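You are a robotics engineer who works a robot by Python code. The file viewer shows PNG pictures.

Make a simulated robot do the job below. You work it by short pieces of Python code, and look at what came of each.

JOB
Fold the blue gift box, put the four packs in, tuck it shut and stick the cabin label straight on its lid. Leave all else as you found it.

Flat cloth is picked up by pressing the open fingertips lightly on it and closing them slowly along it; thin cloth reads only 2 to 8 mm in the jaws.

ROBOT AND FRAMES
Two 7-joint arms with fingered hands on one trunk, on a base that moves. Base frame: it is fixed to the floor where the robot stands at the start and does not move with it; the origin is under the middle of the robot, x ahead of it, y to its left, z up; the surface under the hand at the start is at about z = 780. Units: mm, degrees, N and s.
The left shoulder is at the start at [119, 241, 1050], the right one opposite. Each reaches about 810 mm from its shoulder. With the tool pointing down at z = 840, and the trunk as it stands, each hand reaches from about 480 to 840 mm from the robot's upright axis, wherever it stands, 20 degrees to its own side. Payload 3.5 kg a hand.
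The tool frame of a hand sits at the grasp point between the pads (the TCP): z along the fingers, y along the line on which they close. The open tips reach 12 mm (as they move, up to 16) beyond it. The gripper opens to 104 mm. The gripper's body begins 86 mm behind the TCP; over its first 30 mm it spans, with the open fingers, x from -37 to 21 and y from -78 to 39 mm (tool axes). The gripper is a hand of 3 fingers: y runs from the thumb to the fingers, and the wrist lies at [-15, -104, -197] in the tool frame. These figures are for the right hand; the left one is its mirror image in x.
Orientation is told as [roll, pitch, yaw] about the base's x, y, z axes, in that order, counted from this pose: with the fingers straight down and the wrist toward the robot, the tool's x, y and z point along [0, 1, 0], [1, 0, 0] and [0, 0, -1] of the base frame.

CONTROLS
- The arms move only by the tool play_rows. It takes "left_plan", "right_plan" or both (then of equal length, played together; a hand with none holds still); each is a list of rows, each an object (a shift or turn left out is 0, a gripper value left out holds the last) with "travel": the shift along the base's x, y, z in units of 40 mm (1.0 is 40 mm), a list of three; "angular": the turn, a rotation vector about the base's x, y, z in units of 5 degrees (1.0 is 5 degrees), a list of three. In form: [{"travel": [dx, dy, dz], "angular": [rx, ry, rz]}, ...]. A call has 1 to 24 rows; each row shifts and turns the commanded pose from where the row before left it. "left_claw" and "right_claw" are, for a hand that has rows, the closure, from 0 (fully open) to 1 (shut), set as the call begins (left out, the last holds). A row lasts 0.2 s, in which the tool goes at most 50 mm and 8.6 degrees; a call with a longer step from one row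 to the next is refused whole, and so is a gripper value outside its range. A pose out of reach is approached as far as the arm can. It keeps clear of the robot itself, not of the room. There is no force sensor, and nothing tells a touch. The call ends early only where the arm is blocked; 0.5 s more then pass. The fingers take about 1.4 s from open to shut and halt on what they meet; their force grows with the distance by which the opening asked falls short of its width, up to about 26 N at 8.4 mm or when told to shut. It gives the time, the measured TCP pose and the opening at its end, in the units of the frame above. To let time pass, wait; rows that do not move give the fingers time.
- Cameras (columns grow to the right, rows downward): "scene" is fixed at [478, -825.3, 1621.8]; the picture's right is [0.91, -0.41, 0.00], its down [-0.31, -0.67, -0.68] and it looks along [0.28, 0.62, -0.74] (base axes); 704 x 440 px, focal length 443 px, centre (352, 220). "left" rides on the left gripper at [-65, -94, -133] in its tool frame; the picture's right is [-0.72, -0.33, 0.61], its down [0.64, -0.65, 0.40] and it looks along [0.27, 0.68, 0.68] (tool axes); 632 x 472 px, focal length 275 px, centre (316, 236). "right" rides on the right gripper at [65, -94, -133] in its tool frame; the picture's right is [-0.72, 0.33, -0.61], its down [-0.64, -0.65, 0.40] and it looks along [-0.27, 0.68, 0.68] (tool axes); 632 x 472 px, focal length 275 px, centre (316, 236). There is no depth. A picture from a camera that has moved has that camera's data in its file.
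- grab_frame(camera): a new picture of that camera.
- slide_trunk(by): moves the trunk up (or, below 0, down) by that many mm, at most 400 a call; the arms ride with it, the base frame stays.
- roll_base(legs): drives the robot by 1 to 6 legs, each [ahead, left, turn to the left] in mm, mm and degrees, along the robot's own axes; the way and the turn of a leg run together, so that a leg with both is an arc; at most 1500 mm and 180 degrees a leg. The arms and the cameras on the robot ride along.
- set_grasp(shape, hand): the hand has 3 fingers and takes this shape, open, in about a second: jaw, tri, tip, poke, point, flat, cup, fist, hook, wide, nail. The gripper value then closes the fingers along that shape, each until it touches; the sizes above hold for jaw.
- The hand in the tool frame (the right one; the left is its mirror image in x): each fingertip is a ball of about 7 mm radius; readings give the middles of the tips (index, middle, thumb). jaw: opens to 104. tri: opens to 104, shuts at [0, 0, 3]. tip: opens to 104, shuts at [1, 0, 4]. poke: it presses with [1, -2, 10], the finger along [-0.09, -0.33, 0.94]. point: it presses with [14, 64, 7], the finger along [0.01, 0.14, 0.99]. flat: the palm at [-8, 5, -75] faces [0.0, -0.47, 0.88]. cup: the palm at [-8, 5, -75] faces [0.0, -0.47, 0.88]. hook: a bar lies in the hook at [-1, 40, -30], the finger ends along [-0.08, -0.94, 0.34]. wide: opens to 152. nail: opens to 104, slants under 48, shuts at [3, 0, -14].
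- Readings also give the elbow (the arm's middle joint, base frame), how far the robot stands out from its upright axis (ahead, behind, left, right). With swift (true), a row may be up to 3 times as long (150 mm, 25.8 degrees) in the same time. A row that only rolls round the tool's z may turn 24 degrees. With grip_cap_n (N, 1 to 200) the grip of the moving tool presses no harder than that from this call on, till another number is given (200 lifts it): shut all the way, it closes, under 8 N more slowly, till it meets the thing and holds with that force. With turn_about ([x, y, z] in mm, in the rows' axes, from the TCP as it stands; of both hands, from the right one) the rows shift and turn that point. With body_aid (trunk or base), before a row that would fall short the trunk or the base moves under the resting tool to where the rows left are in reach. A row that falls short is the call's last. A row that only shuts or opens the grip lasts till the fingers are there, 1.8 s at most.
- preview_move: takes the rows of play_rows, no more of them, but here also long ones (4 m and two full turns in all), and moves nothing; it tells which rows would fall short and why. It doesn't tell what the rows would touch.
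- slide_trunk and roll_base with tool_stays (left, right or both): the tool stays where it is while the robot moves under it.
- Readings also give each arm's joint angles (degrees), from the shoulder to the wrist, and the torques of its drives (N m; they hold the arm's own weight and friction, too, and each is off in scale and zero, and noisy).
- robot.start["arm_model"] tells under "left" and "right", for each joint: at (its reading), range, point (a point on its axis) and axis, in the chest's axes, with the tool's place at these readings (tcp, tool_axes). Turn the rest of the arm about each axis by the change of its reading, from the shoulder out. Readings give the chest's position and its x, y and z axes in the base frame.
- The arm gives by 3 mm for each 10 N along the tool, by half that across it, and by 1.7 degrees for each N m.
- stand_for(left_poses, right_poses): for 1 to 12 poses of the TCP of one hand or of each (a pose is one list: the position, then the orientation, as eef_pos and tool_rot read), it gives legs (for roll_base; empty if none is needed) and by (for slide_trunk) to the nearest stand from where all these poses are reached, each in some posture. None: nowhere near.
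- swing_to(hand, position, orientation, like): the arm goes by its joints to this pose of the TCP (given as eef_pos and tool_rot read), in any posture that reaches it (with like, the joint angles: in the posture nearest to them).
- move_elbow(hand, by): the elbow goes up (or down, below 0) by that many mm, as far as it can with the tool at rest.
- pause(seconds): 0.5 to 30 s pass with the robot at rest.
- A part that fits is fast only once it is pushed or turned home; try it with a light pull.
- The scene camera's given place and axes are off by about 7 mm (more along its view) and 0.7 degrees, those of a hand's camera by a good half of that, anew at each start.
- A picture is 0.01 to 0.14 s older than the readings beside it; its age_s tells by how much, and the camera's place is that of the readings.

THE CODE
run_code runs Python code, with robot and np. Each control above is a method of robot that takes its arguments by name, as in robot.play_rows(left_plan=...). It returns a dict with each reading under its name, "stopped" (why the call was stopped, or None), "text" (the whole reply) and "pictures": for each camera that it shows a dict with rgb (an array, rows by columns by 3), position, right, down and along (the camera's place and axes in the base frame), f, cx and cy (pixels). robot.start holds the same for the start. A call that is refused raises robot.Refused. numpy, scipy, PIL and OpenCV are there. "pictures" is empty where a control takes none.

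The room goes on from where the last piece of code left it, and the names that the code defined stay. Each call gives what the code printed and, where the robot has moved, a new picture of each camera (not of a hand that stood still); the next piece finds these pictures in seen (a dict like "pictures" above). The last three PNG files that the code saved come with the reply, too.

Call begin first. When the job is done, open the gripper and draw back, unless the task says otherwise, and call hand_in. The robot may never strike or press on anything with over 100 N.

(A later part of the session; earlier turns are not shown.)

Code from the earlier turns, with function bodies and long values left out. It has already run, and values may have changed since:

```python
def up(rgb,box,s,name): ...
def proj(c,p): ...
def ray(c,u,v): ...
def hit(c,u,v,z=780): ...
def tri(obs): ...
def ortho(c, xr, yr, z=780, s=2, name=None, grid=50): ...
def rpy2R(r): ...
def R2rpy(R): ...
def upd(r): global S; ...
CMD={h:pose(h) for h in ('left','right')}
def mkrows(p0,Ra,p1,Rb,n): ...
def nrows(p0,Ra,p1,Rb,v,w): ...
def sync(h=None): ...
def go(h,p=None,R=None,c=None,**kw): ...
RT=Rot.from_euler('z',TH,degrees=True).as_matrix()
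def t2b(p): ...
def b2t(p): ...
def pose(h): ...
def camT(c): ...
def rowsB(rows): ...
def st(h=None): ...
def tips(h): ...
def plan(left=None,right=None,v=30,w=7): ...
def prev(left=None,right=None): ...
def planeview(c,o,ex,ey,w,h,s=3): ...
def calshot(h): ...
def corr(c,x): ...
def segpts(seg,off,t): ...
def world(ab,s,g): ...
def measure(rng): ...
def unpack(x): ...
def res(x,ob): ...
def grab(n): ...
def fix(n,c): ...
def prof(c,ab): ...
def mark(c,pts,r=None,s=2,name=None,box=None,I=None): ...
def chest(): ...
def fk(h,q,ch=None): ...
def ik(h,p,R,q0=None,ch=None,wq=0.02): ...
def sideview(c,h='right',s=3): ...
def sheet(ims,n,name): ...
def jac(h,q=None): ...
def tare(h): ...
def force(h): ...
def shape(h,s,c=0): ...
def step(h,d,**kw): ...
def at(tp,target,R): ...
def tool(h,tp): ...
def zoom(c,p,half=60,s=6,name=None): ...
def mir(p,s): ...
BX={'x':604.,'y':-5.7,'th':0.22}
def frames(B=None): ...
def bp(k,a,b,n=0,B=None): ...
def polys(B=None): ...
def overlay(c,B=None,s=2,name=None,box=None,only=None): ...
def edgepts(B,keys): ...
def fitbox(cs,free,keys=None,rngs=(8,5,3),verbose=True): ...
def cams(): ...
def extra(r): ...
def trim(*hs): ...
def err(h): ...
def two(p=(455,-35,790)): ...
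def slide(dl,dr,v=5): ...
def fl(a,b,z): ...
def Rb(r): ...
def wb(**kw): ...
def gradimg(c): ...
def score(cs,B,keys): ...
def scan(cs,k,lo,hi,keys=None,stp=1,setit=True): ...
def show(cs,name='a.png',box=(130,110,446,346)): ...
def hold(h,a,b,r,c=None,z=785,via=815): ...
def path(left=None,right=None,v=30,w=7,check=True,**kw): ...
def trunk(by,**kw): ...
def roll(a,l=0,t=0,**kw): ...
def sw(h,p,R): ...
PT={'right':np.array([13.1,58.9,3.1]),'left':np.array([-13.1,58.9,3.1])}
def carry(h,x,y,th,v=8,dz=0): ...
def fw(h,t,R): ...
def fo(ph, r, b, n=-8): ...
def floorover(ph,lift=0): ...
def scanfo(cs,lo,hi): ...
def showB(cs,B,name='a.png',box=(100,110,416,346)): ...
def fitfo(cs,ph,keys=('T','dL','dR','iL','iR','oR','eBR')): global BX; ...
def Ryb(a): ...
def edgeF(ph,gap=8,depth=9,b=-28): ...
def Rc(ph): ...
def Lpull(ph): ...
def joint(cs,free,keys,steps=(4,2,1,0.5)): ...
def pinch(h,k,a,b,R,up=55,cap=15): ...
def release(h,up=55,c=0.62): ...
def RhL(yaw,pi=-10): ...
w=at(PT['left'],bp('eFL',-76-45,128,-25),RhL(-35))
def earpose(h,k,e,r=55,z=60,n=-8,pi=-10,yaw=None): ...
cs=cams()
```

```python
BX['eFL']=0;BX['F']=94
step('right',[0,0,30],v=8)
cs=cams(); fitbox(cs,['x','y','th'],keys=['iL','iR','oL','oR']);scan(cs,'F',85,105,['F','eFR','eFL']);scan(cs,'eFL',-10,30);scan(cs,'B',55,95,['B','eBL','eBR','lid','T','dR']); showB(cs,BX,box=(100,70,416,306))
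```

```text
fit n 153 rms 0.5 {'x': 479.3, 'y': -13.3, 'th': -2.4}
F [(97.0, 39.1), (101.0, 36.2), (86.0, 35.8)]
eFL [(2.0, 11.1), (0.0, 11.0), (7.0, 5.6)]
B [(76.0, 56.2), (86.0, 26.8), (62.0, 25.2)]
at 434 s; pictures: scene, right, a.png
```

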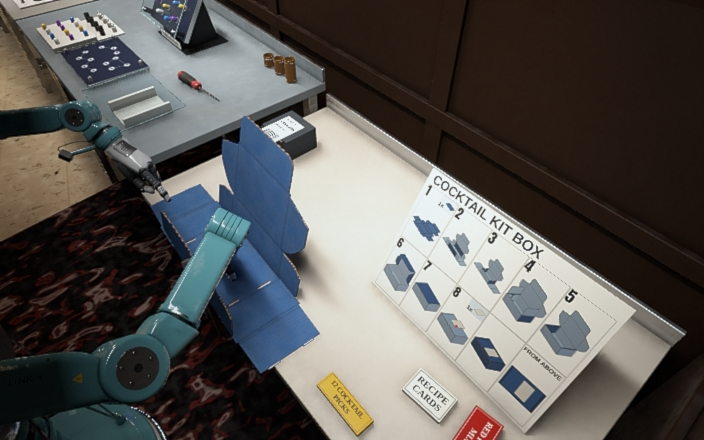

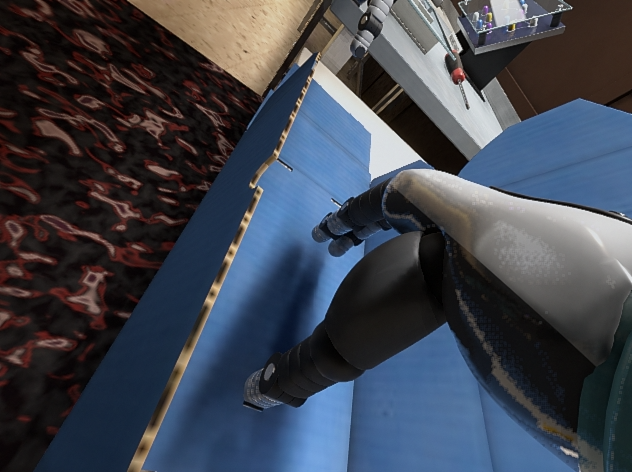

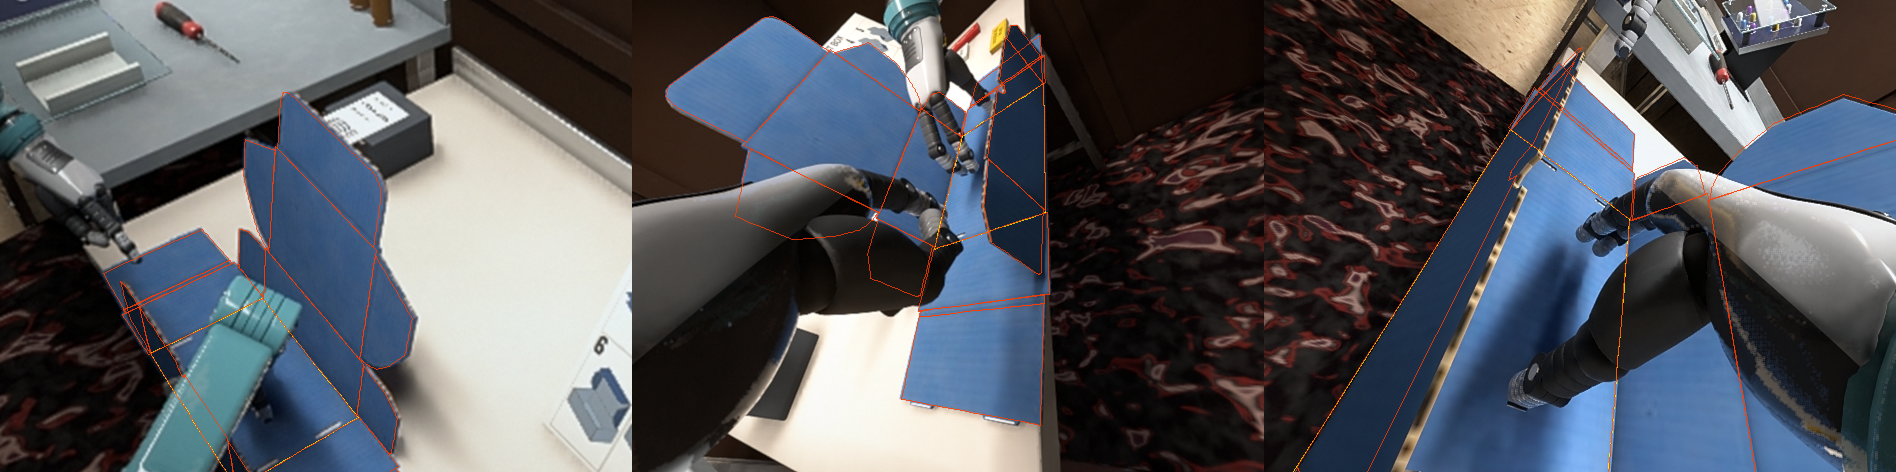

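```python
BX['F']=99;BX['eFL']=0
go('right',fl(10,-30,815),Rb([0,0,75]));go('right',fl(10,-30,783),v=6)
Rq=Rb([0,5,-75])
def inF(f,b=85,r=70): return at(PT['left'],bp('F',-76-r,b,8,wb(F=f)),Rq)
w=inF(110); path(left=[(w[0]+[0,0,40],Rq),w],v=15)
path(left=[inF(f) for f in (99,90,80,72)],v=6); path(left=[inF(f) for f in (85,100,110)],v=8)
step('left',[0,40,40])
cs=cams(); fitbox(cs,['x','y','th'],keys=['iL','iR','oL','oR']);scan(cs,'F',75,105,['F','eFR','eFL']); showB(cs,BX,box=(100,70,416,306))
```

```text
fit n 135 rms 0.49 {'x': 479.1, 'y': -13.0, 'th': -2.5}
F [(84.0, 37.9), (77.0, 32.3), (93.0, 25.0)]
at 444 s; pictures: scene, right, left, a.png
```

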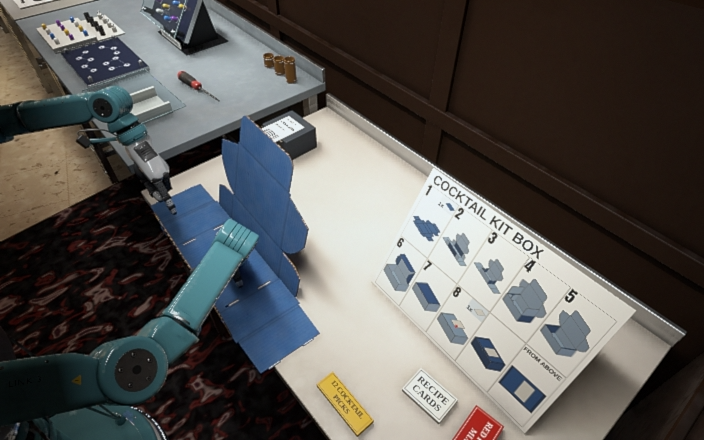

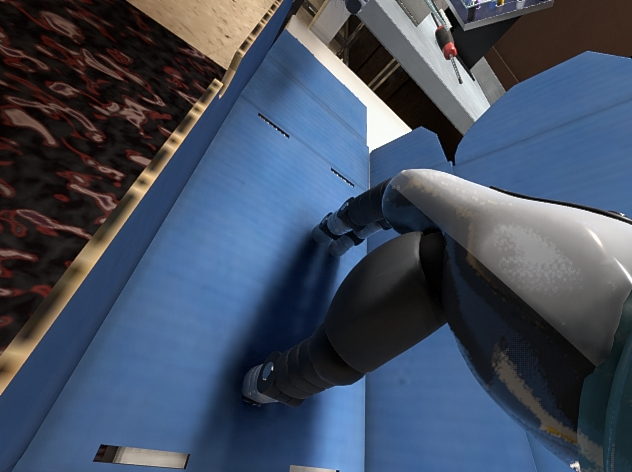

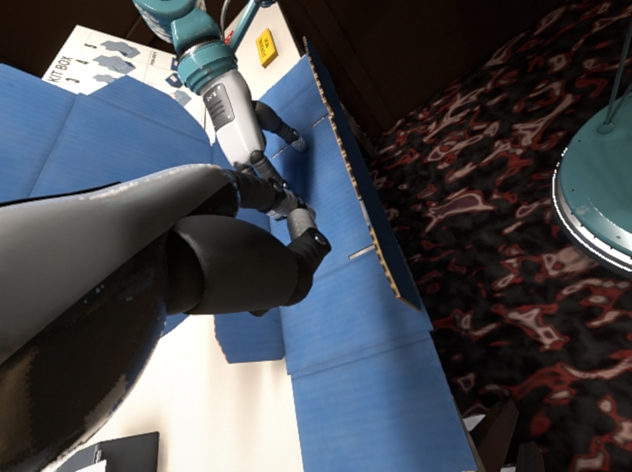

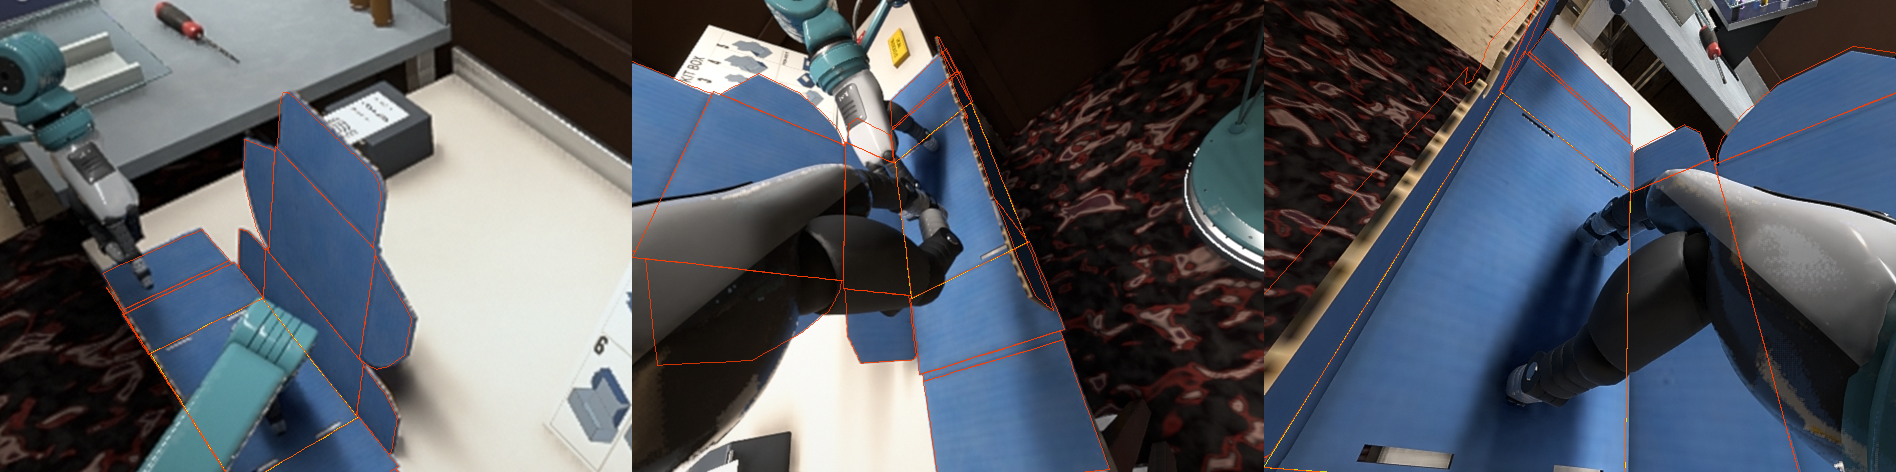

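```python
BX['F']=87
step('right',[0,0,25],v=8); go('right',fl(-42,-15,812),Rb([0,0,90]),v=12); go('right',fl(-42,-15,782),v=6); st('right')
def E(e,k='eFL',h='left'): return earpose(h,k,e,r=57,z=24,pi=-22)
w=E(-15); path(left=[(CMD['left'][0]+[-30,60,0],None),(w[0]+[-5,10,75],w[1]),w],v=20)
BX['F']=90
path(left=[E(e) for e in (0,15,30,45,60)],v=6,w=5); print(err('left'),err('right'))
cs=cams(); BX['eFL']=55; fitbox(cs,['x','y','th'],keys=['iL','iR','oL','oR']);scan(cs,'F',83,110,['F','eFR']);scan(cs,'eFL',20,80); showB(cs,BX,box=(100,70,416,306))
```

```text
right pos [437.3 -24.6 793.6] rpy [-0.5 -1.3 87.6] err [ 0.7  1.6 11.6] 1.4 open 91.9 q [55.3, 13.2, -50.5, 66.5, 72.5, -69.4, -56.2] elb [ 214. -282.  994.]
[-0.6  0.1 -2.3] [ 2.3  2.1 11.2]
fit n 87 rms 0.64 {'x': 481.5, 'y': -14.2, 'th': -3.5}
F [(93.0, 26.6), (89.0, 26.6), (95.0, 25.5)]
eFL [(64.0, 10.6), (59.0, 10.2), (50.0, 5.2)]
at 456 s; pictures: scene, right, left, a.png
```

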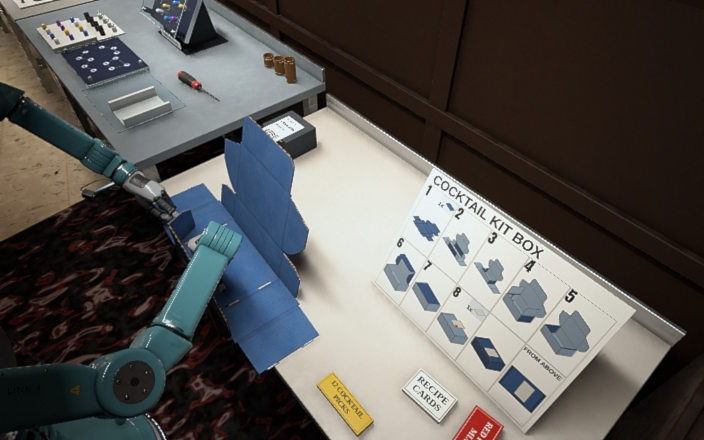

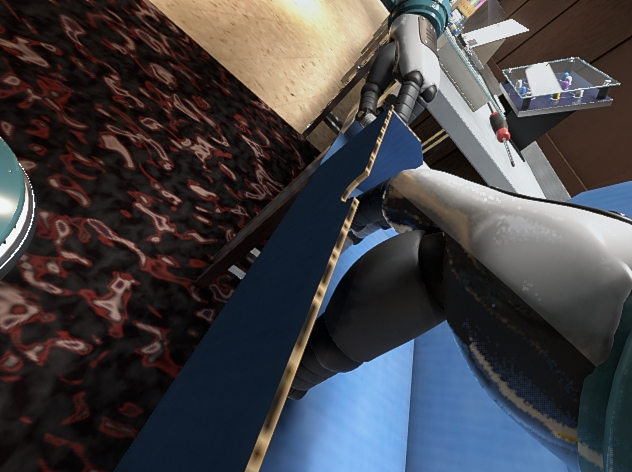

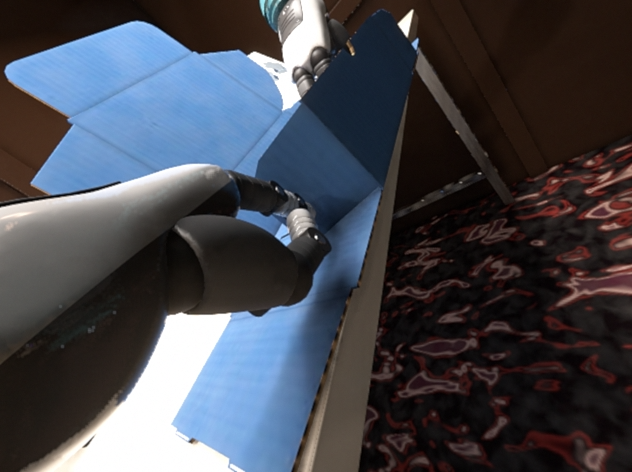

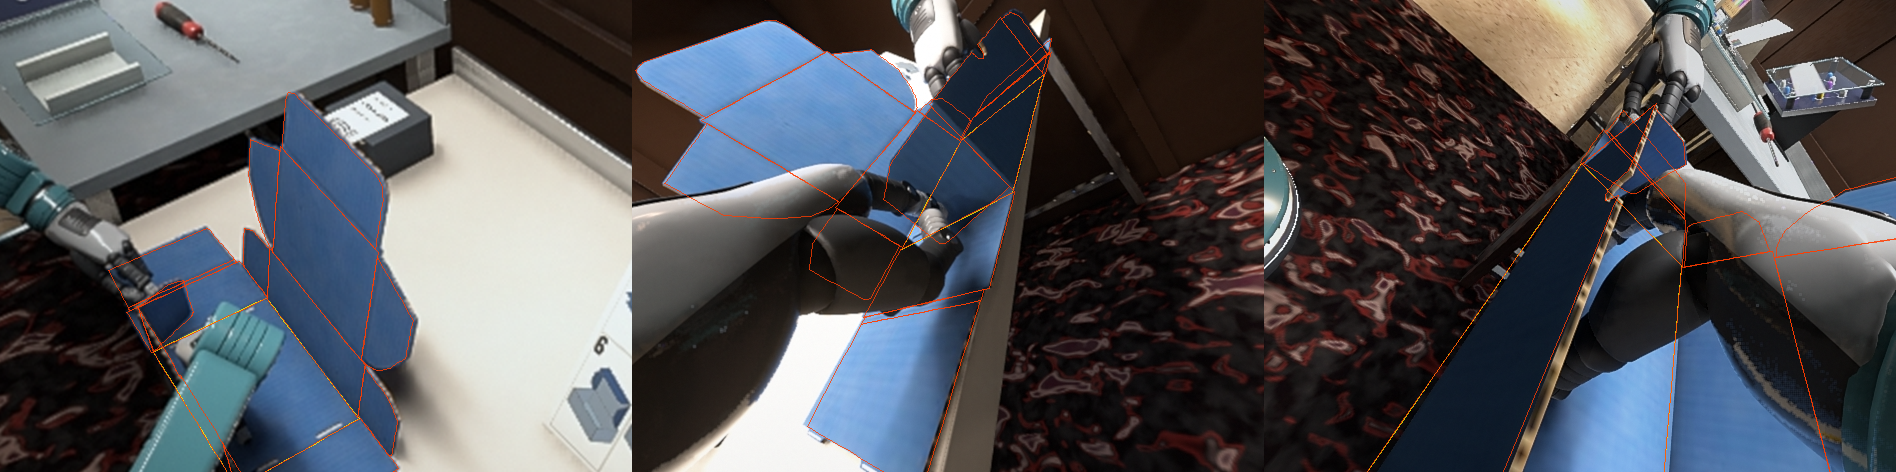

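```python
BX['F']=92
path(left=[E(e) for e in (75,90,105,120,135)],v=6,w=5); print(err('left'),err('right'))
cs=cams(); BX['eFL']=130; fitbox(cs,['x','y','th'],keys=['iL','iR','oL','oR']);scan(cs,'eFL',100,150); showB(cs,BX,box=(100,70,416,306))
path(left=[E(e) for e in (120,105,90,75,60)],v=9,w=6)
path(left=[([440,230,900],Rb([0,0,-60]))])
cs=cams(); scan(cs,'F',83,100,['F','eFR']);scan(cs,'eFL',60,120); showB(cs,BX,'b.png',box=(100,70,416,306))
```

```text
[ 0.2  0.7 -1.6] [ 2.   2.3 11.3]
fit n 72 rms 0.67 {'x': 481.5, 'y': -13.9, 'th': -3.5}
eFL [(138.0, 8.7), (142.0, 7.8), (133.0, 6.8)]
F [(92.0, 28.4), (89.0, 27.3), (83.0, 20.9)]
eFL [(91.0, 13.3), (108.0, 6.5), (71.0, 5.2)]
at 464 s; pictures: scene, left, a.png, b.png
```

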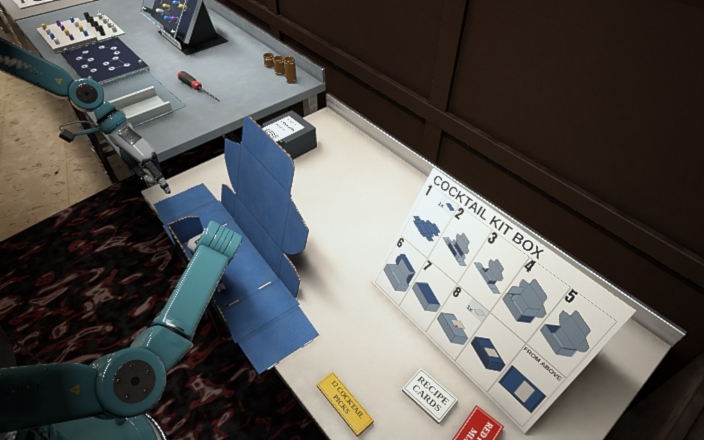

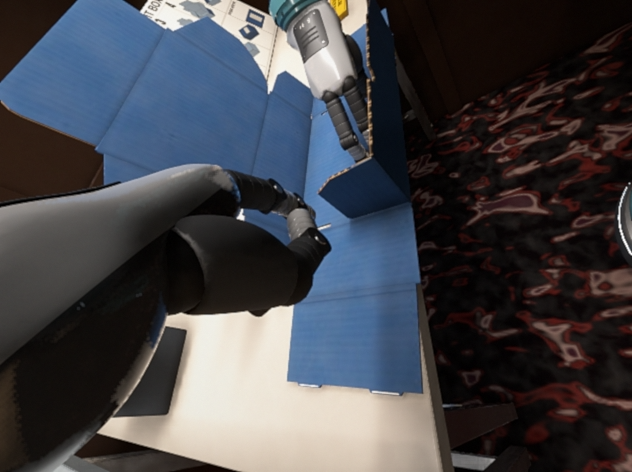

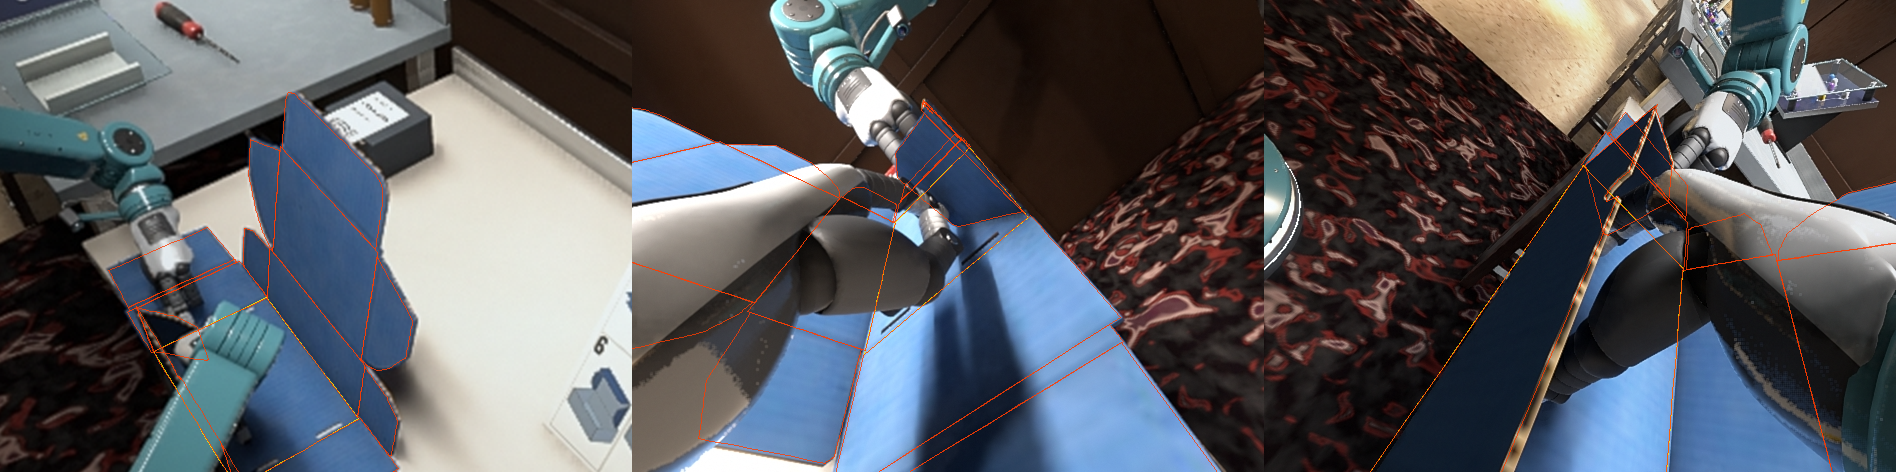

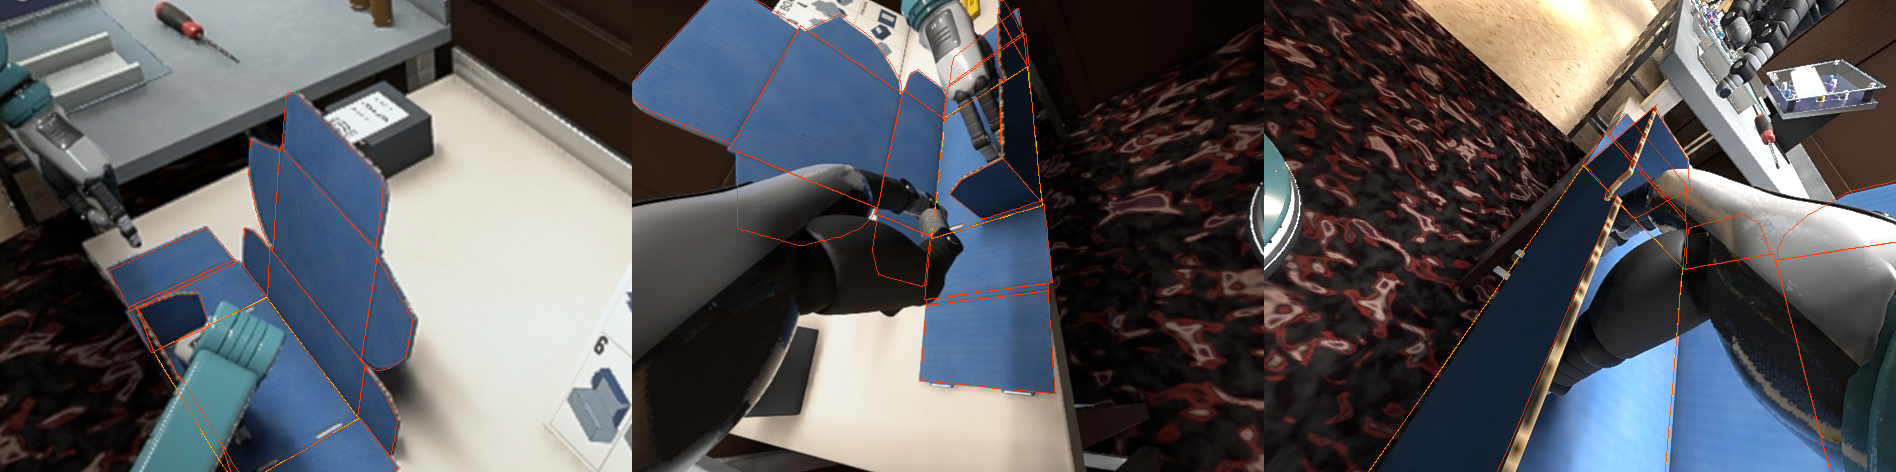

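```python
step('right',[0,0,35],v=8); go('right',fl(-10,-25,830),Rb([0,0,85]),v=15)
go('left',[420,300,900],Rb([0,0,-75]))
roll(150,0,tool_stays='both'); st()
go('right',fl(-10,-25,812),Rb([0,0,85])); go('right',fl(-10,-25,782),v=6)
cs=cams(); fitbox(cs,['x','y','th'],keys=['iL','iR','oL','oR']);scan(cs,'B',65,95,['B','eBL','eBR','lid','T','dR']);scan(cs,'F',83,100,['F','eFR'])
def EB(e,k='eBL',h='left'): return earpose(h,k,e,r=57,z=26,pi=-22,yaw=np.interp(e,[0,135],[100,78]))
w=EB(-18); print(sw('left',*w))
path(left=[(w[0]+[0,70,50],w[1]),(w[0]+[0,50,0],w[1]),w],v=20); st('left')
cs=cams(); showB(cs,BX,box=(100,70,416,306))
```

```text
base [58.  6.  0.] -0.3 chest [ 112.    4. 1190.]
left pos [419.8 300.4 896.8] rpy [  0.5  -0.3 -78.5] err [-0.2  0.4 -3.2] 0.6 open 0.0 q [129.1, 83.6, -142.5, 120.9, -64.9, 45.1, 120.0] elb [ 190.  543. 1192.]
right pos [469.5 -37.5 830. ] rpy [ 0.1 -0.3 81.9] err [-0.5  0.7  0. ] 0.5 open 95.3 q [43.3, 28.8, -52.2, 108.3, 62.1, -71.5, -25.6] elb [ 300. -361.  972.]
fit n 128 rms 0.5 {'x': 481.7, 'y': -14.4, 'th': -3.5}
B [(76.0, 51.2), (86.0, 25.9), (95.0, 25.7)]
F [(88.0, 28.0), (92.0, 26.6), (83.0, 21.1)]
(619, array([679., 359., 926.]))
PREVIEW: ['left hand would fall short: row 1, 2, 3 (row 1: the arm is stretched; short by 27.0 mm and 4.0 degrees; the last pose is in reach with the trunk moved by -150.0 mm; with body_aid the robot looks for a place from which the rows are in reach)', 'left fingertips at the last pose, as now bent (base frame): [[546.0, 69.0, 803.0], [565.0, 156.0, 830.0], [539.0, 108.0, 816.0]]']
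Traceback (most recent call last):
  File "code71", line 9, in <module>
    path(left=[(w[0]+[0,70,50],w[1]),(w[0]+[0,50,0],w[1]),w],v=20); st('left')
    ~~~~^^^^^^^^^^^^^^^^^^^^^^^^^^^^^^^^^^^^^^^^^^^^^^^^^^^^^^^^^^
  File "code43", line 10, in path
    print('PREVIEW:',t.split('\n')[0:2]); raise RuntimeError('not moved')
                                          ^^^^^^^^^^^^^^^^^^^^^^^^^^^^^^^
RuntimeError: not moved
at 473 s; pictures: scene, right, left
```

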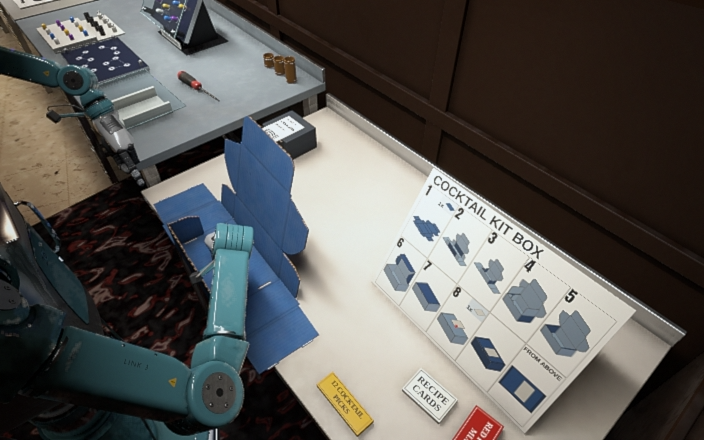

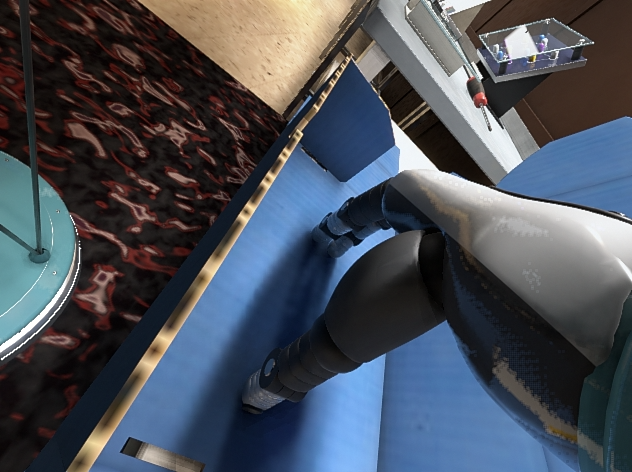

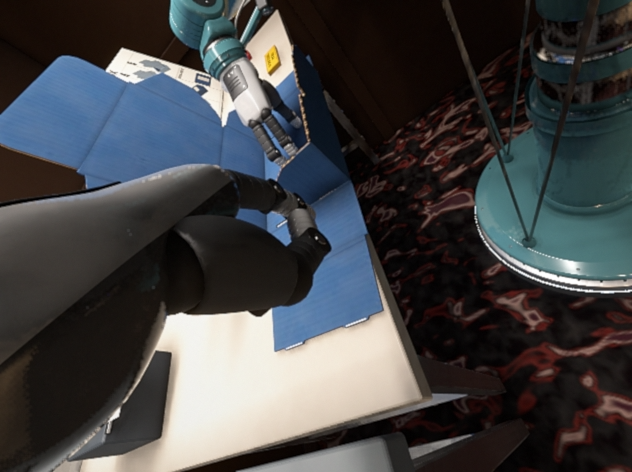

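```python
def swing(h,p,R,like=None):
    a=dict(hand=h,position=t2b(p).tolist(),orientation=R2rpy(RT@R).tolist())
    if like is not None:a['like']=[float(x) for x in like]
    r=upd(robot.swing_to(**a)); print(extra(r)); CMD[h]=(np.array(p,float),R); st(h)
QN=[55,35,-45,85,70,-70,-30]
step('right',[0,0,35],v=8)
go('left',[480,360,980],Rb([0,0,-75])); st('left')
q,e=ik('left',np.array([520,330,980.]),Rb([0,-5,-80]),QN); print(q.round(),e)
swing('left',[520,330,980],Rb([0,-5,-80]),q)
r=upd(robot.slide_trunk(by=-80,tool_stays='both')); print(extra(r),chest()[0].round()); st()
w=EB(-18); print(sw('left',*w))
```

```text
left pos [480.6 359.1 978.4] rpy [  0.5  -0.3 -78.5] err [ 0.6 -0.9 -1.6] 0.6 open 0.0 q [127.4, 80.8, -124.6, 103.4, -53.1, 65.1, 113.0] elb [ 206.  538. 1205.]
[ 49.  59. -24.  93. 105. -92. -60.] 0.010073568426130025

left pos [520.8 330.3 979.7] rpy [ -0.1  -5.  -83.3] err [ 0.8  0.3 -0.3] 0.3 open 0.0 q [50.2, 60.5, -25.5, 93.1, 106.3, -90.8, -59.9] elb [ 260.  502. 1082.]
 [ 140.    5. 1108.]
left pos [519.9 329.8 980.6] rpy [ -0.1  -4.9 -83.3] err [-0.1 -0.2  0.6] 0.3 open 0.0 q [60.6, 63.5, -20.4, 98.9, 112.0, -97.8, -49.7] elb [ 283.  510. 1026.]
right pos [470.  -38.1 818.5] rpy [ 0.1 -0.3 81.9] err [-0.   0.2  1.5] 0.5 open 94.9 q [51.3, 29.5, -48.2, 120.8, 64.4, -81.3, -14.7] elb [ 346. -366.  902.]
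(560, array([679., 359., 926.]))
at 485 s; pictures: scene, right, left
```

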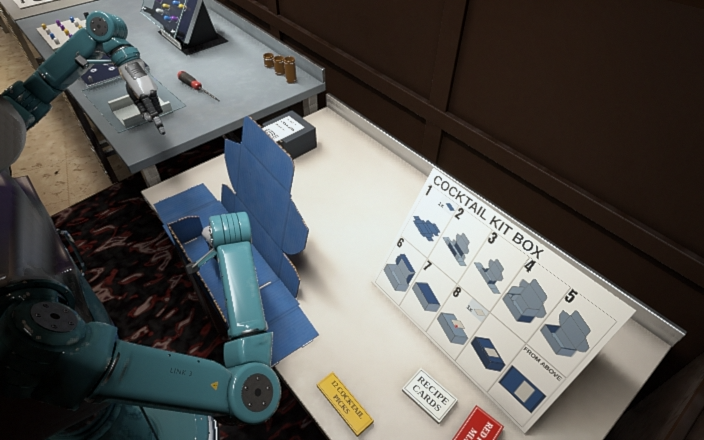

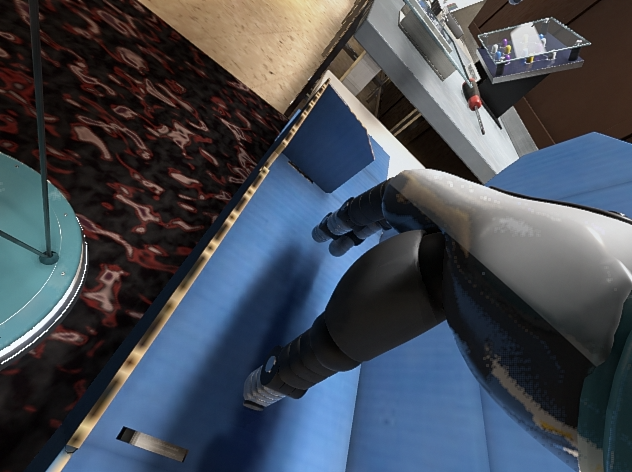

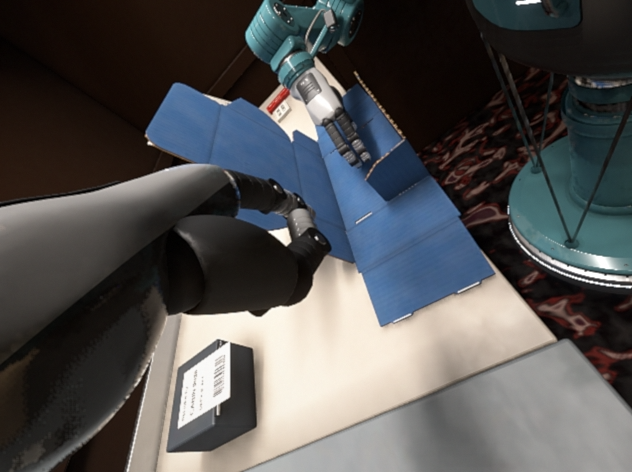

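```python
r=upd(robot.move_elbow(hand='right',by=80)); print(extra(r))
go('right',fl(-10,-25,782),v=6)
path(left=[(w[0]+[-5,50,60],w[1]),(w[0]+[0,35,0],w[1]),w],v=20); st()
path(left=[EB(e) for e in (0,12,24,36,48,60)],v=6,w=5); print(err('left'),err('right'))
cs=cams(); BX['eBL']=50; fitbox(cs,['x','y','th'],keys=['iL','iR','oL','oR']);scan(cs,'B',65,105,['B','eBR','lid','T','dR']);scan(cs,'eBL',10,80); showB(cs,BX,box=(100,70,416,306))
```

```text
left pos [624.2 197.1 780.2] rpy [ 1.000e-01 -2.210e+01 -1.034e+02] err [-0.7  0.1 -1.7] 0.2 open 0.0 q [66.1, 24.8, -33.6, 43.8, 99.2, -98.2, -96.7] elb [400. 358. 950.]
right pos [471.4 -38.4 793.7] rpy [-0.5 -1.4 81.8] err [ 1.3  0.4 11.7] 1.5 open 93.6 q [69.2, 39.8, -74.2, 119.6, 69.5, -58.3, -8.6] elb [ 372. -411.  970.]
[-0.5  2.1  0.3] [ 1.1  0.4 11.7]
fit n 84 rms 0.49 {'x': 481.1, 'y': -13.8, 'th': -3.4}
B [(87.0, 47.5), (105.0, 31.5), (102.0, 28.3)]
eBL [(64.0, 11.3), (70.0, 8.1), (72.0, 7.4)]
at 497 s; pictures: scene, right, left, a.png
```

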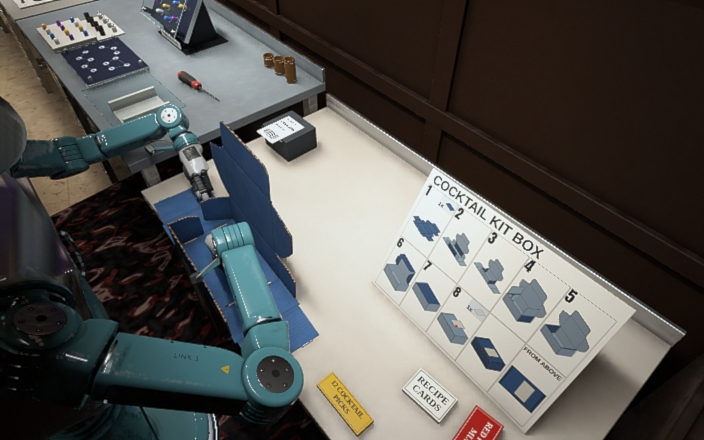

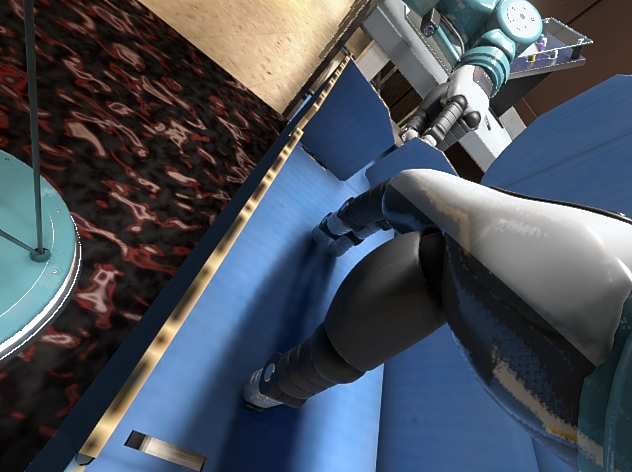

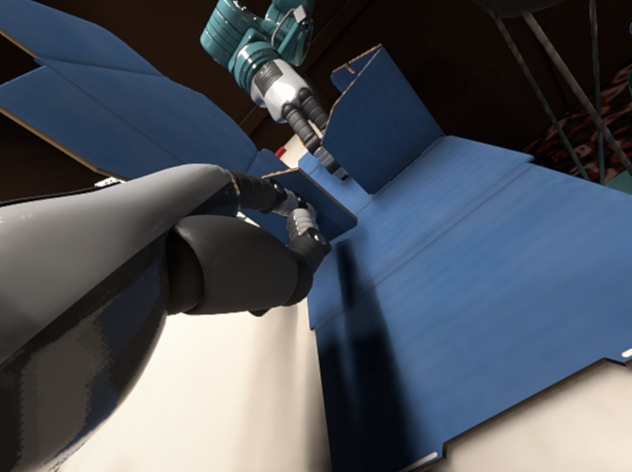

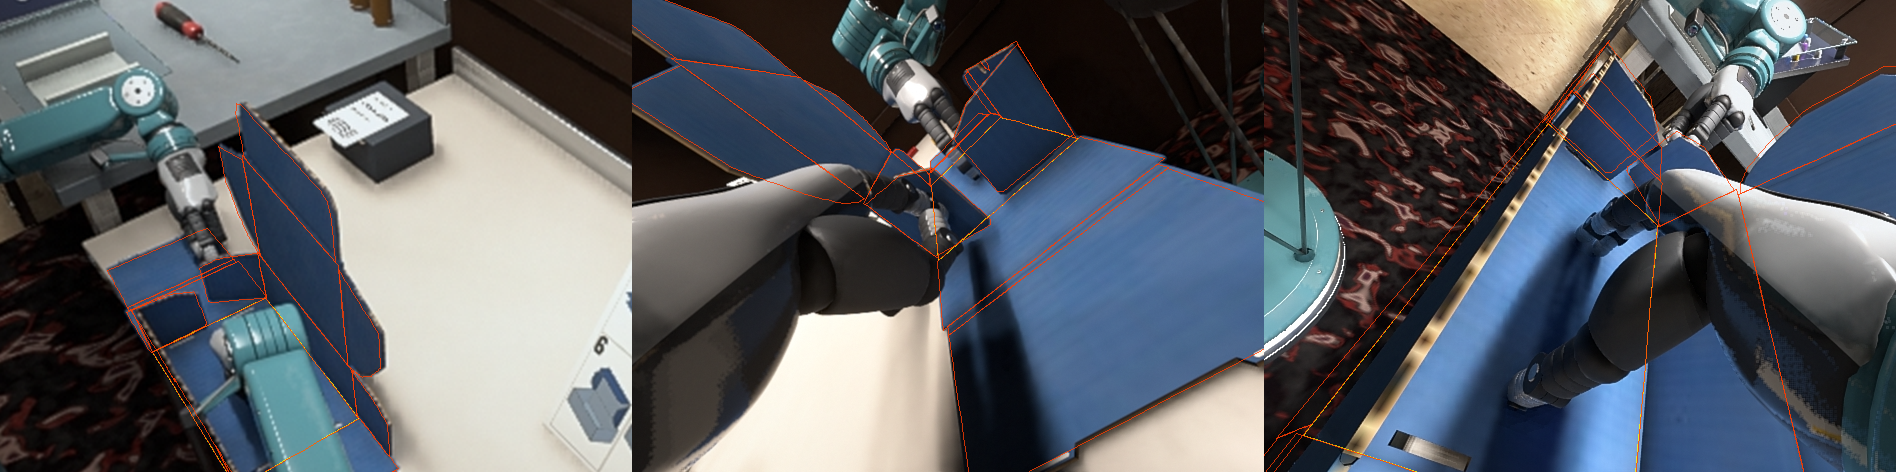

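```python
BX['B']=84
path(left=[EB(e) for e in (75,90,105,120,135)],v=6,w=5); print(err('left'),err('right'))
cs=cams(); scan(cs,'B',60,105,['B','eBR','lid','T','dR']);scan(cs,'eBL',100,150); showB(cs,BX,box=(100,70,416,306))
BX['B']=82
path(left=[EB(e) for e in (120,105,90,75,60)],v=9,w=6)
path(left=[(CMD['left'][0]+[-10,60,30],None),([490,270,880],Rb([0,0,-75]))])
cs=cams(); scan(cs,'B',60,105,['B','eBR','lid','T','dR']);scan(cs,'eBL',60,120);scan(cs,'eFL',70,110); showB(cs,BX,'b.png',box=(100,70,416,306))
```

```text
[-1.8 -1.3  0.1] [ 1.3  0.6 11.9]
B [(84.0, 47.2), (105.0, 40.0), (92.0, 25.1)]
eBL [(139.0, 6.8), (144.0, 4.9), (148.0, 4.5)]
B [(81.0, 44.4), (105.0, 34.0), (91.0, 23.9)]
eBL [(96.0, 11.6), (92.0, 11.3), (81.0, 5.8)]
eFL [(91.0, 12.7), (99.0, 11.2), (76.0, 5.6)]
at 505 s; pictures: scene, left, a.png, b.png
```

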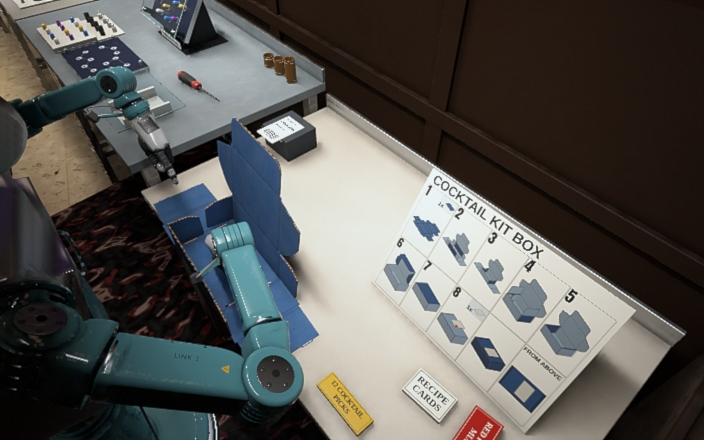

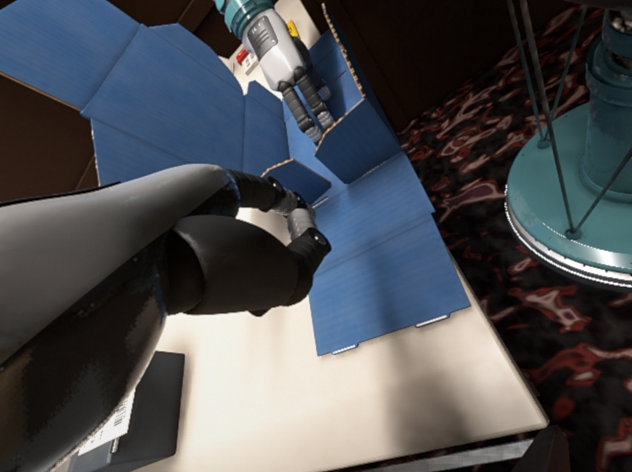

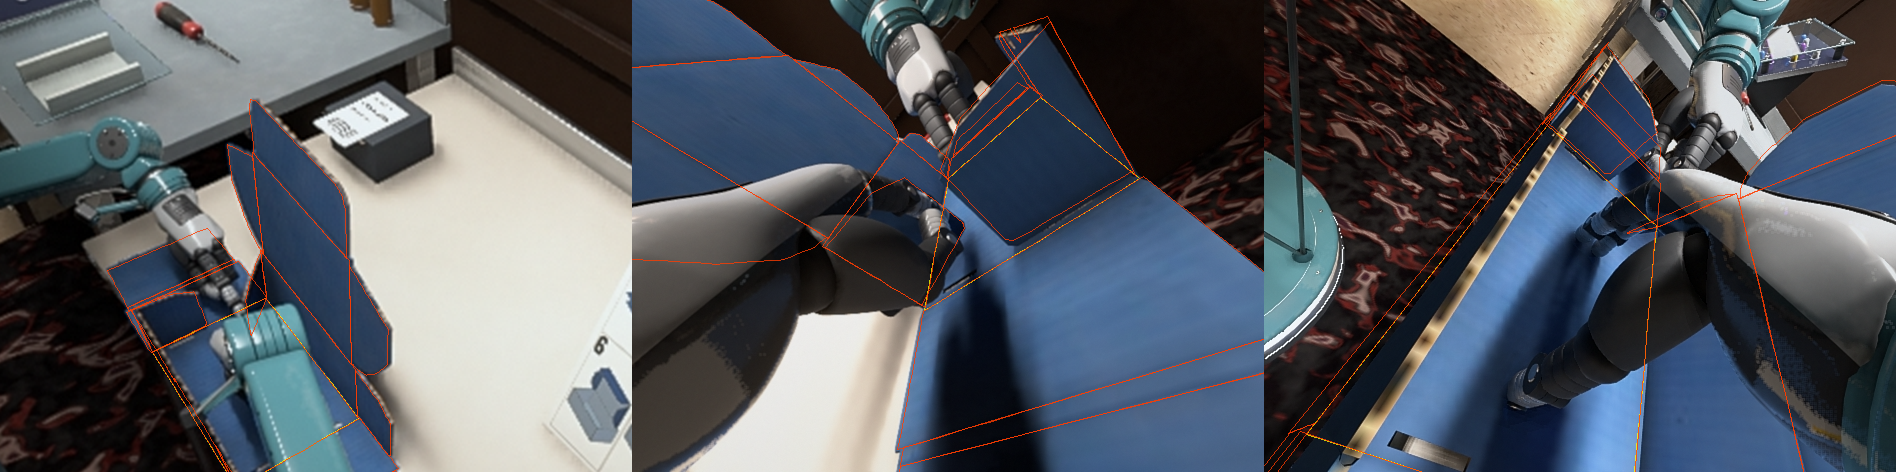

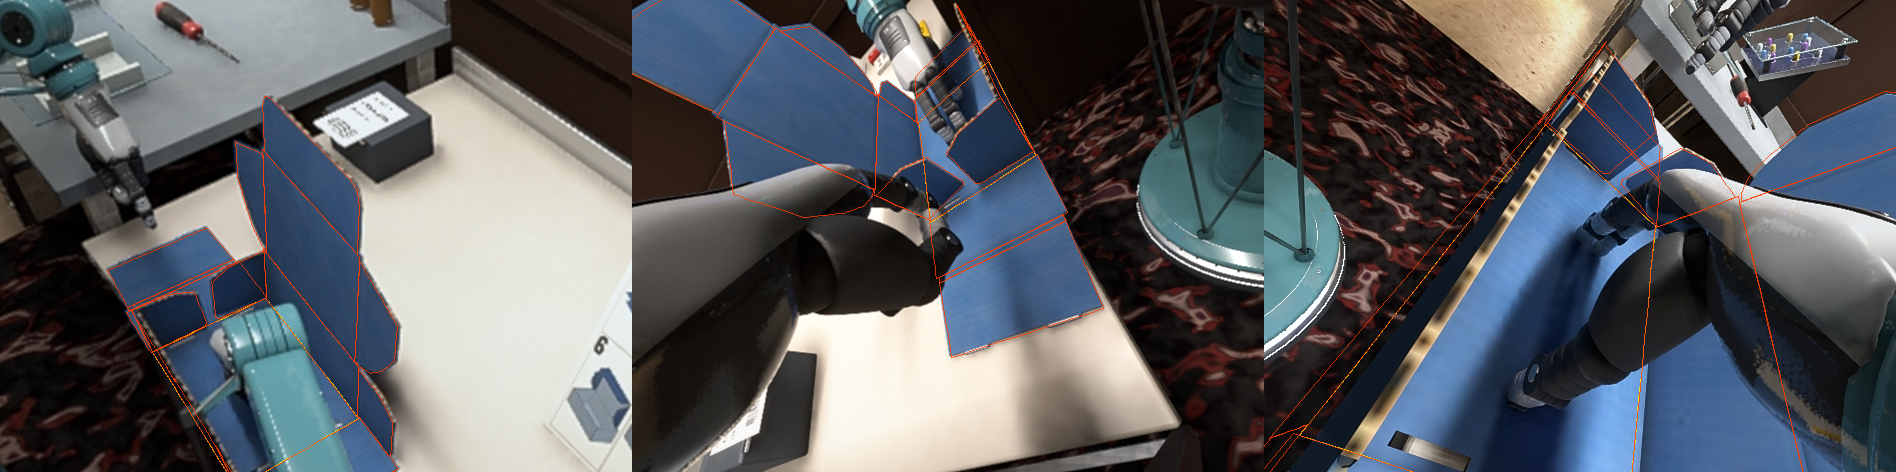

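```python
BX['eBL']=94;BX['F']=90.5
step('right',[0,0,30],v=8); go('right',fl(-10,-40,900),v=20); go('right',fl(10,-270,900),Rb([0,-5,80])); shape('right','point')
go('left',[490,270,905]); shape('left','jaw',0.1)
go('left',fl(-12,15,900),Rb([0,0,-85])); go('left',fl(-12,15,812)); go('left',fl(-12,15,783),v=6)
cs=cams(); fitbox(cs,['x','y','th'],keys=['iL','iR','oL','oR']);scan(cs,'B',65,95,['B','eBR','lid','T','dR','dL'])
def EB(e,k='eBR',h='right'): return earpose(h,k,e,r=57,z=26,pi=-22,yaw=np.interp(e,[0,135],[100,78]))
w=EB(-18); print(sw('right',*w))
path(right=[(w[0]+[-5,-50,60],w[1]),(w[0]+[0,-35,0],w[1]),w],v=20); st()
path(right=[EB(e) for e in (0,12,24,36,48,60)],v=6,w=5); print(err('left'),err('right'))
cs=cams(); BX['eBR']=60; fitbox(cs,['x','y','th'],keys=['iL','iR','oL','oR']);scan(cs,'B',65,102,['B','lid','T','dR','dL']);scan(cs,'eBR',10,80); showB(cs,BX,box=(100,70,416,306))
```

```text
fit n 67 rms 0.73 {'x': 482.5, 'y': -14.4, 'th': -2.8}
B [(81.0, 58.2), (88.0, 31.6), (94.0, 24.3)]
(536, array([ 636., -407.,  928.]))
left pos [4.690e+02 1.000e-01 7.931e+02] rpy [  0.5  -1.2 -88.6] err [-1.  -1.9 10.1] 1.3 open 93.2 q [55.2, 24.7, -57.0, 113.7, 64.2, -75.3, -19.1] elb [362. 348. 899.]
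right pos [ 600.1 -240.4  785.6] rpy [ -0.1 -22.2  97.4] err [ 0.6 -0.1  1.1] 0.3 open 95.9 q [67.9, 42.9, -58.0, 57.2, 125.2, -84.9, -96.2] elb [ 363. -423.  977.]
[-0.9 -1.7 10.1] [-1.9 -1.4  1. ]
fit n 69 rms 0.87 {'x': 482.7, 'y': -13.6, 'th': -2.7}
B [(87.0, 52.4), (91.0, 30.0), (101.0, 28.5)]
eBR [(62.0, 10.0), (27.0, 8.0), (30.0, 7.9)]
at 527 s; pictures: scene, right, left, a.png
```

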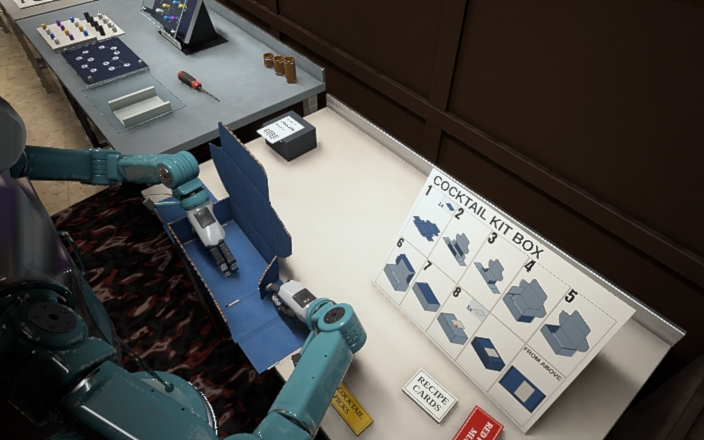

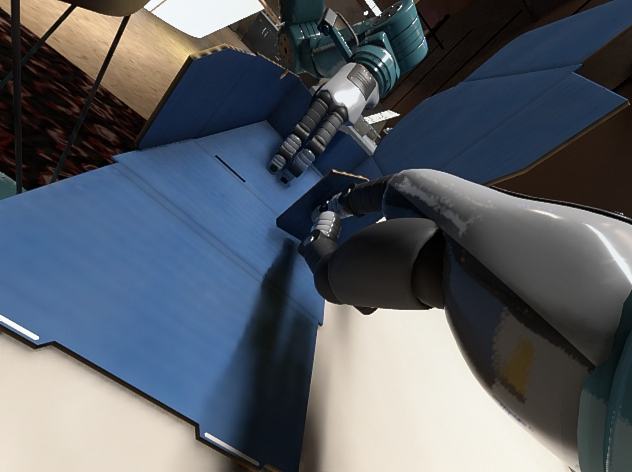

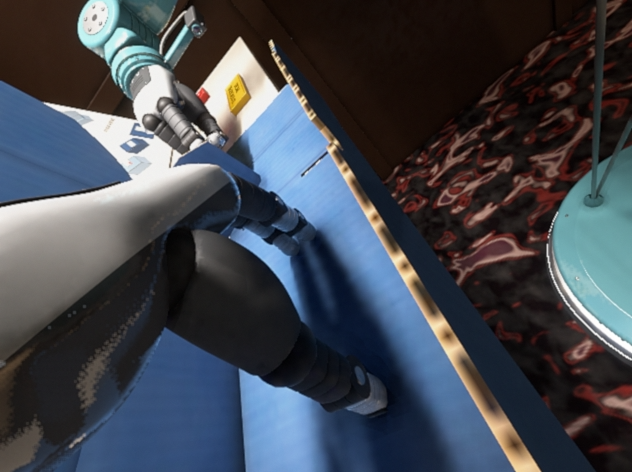

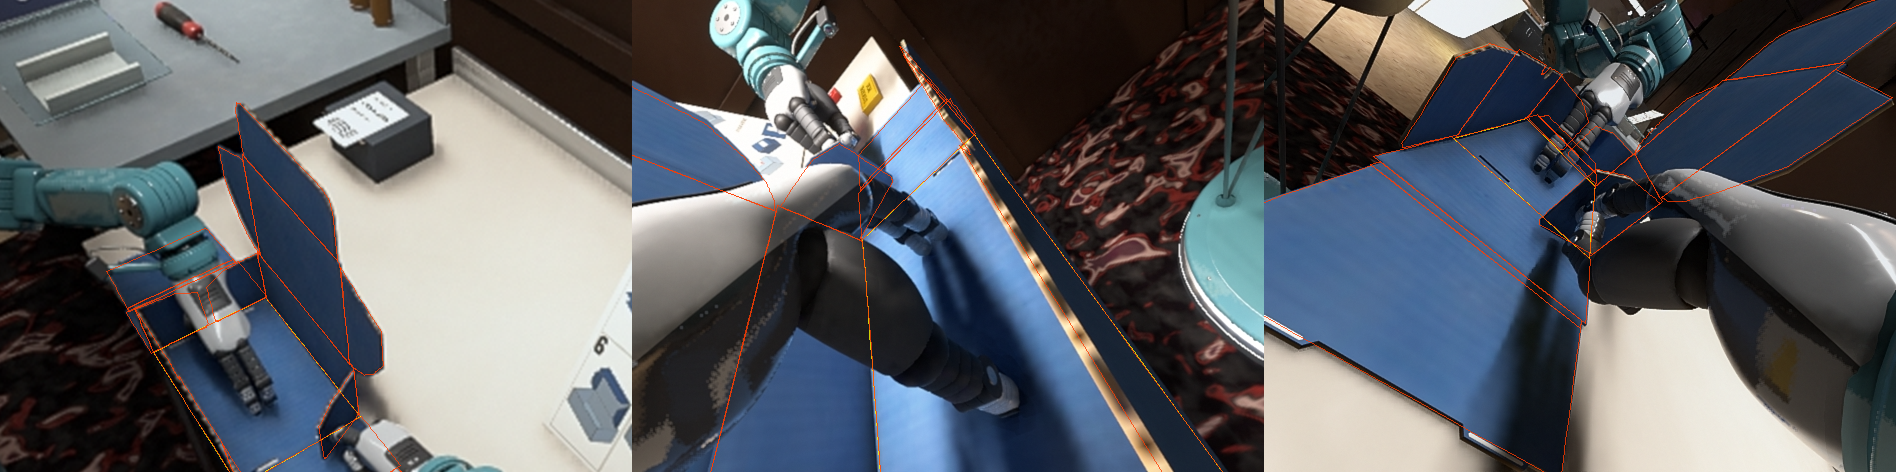

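```python
BX['B']=85
path(right=[EB(e) for e in (75,90,105,120,134)],v=6,w=5); print(err('left'),err('right'))
BX['B']=82
path(right=[EB(e) for e in (120,105,90,75,60)],v=9,w=6)
path(right=[(CMD['right'][0]+[-10,-60,30],None),([490,-300,900],Rb([0,0,70]))])
cs=cams(); scan(cs,'B',60,100,['B','lid','T','dR','dL']);scan(cs,'eBR',60,120); showB(cs,BX,'b.png',box=(100,70,416,306))
step('left',[0,0,30],v=8); go('left',fl(-12,30,915),v=20)
roll(-160); st()
```

```text
[-0.9 -1.7 10.3] [-1.  -1.8  0.6]
B [(80.0, 51.5), (88.0, 27.9), (64.0, 20.5)]
eBR [(87.0, 13.1), (80.0, 7.5), (77.0, 7.1)]
 base [-99.   4.   0.] -0.5 chest [ -19.    5. 1106.]
left pos [313.6  18.1 914.9] rpy [  0.    0.  -88.5] err [0. 0. 0.] 0.0 open 95.5 q [69.0, 23.6, -48.7, 118.7, 77.4, -88.9, -8.6] elb [252. 345. 959.]
right pos [ 329.3 -303.6  900.4] rpy [ 0.1 -0.3 67.6] err [0. 0. 0.] 0.0 open 96.0 q [63.4, 82.8, -48.5, 117.9, 109.7, -64.0, -39.1] elb [  58. -532. 1079.]
at 540 s; pictures: scene, right, left, b.png
```

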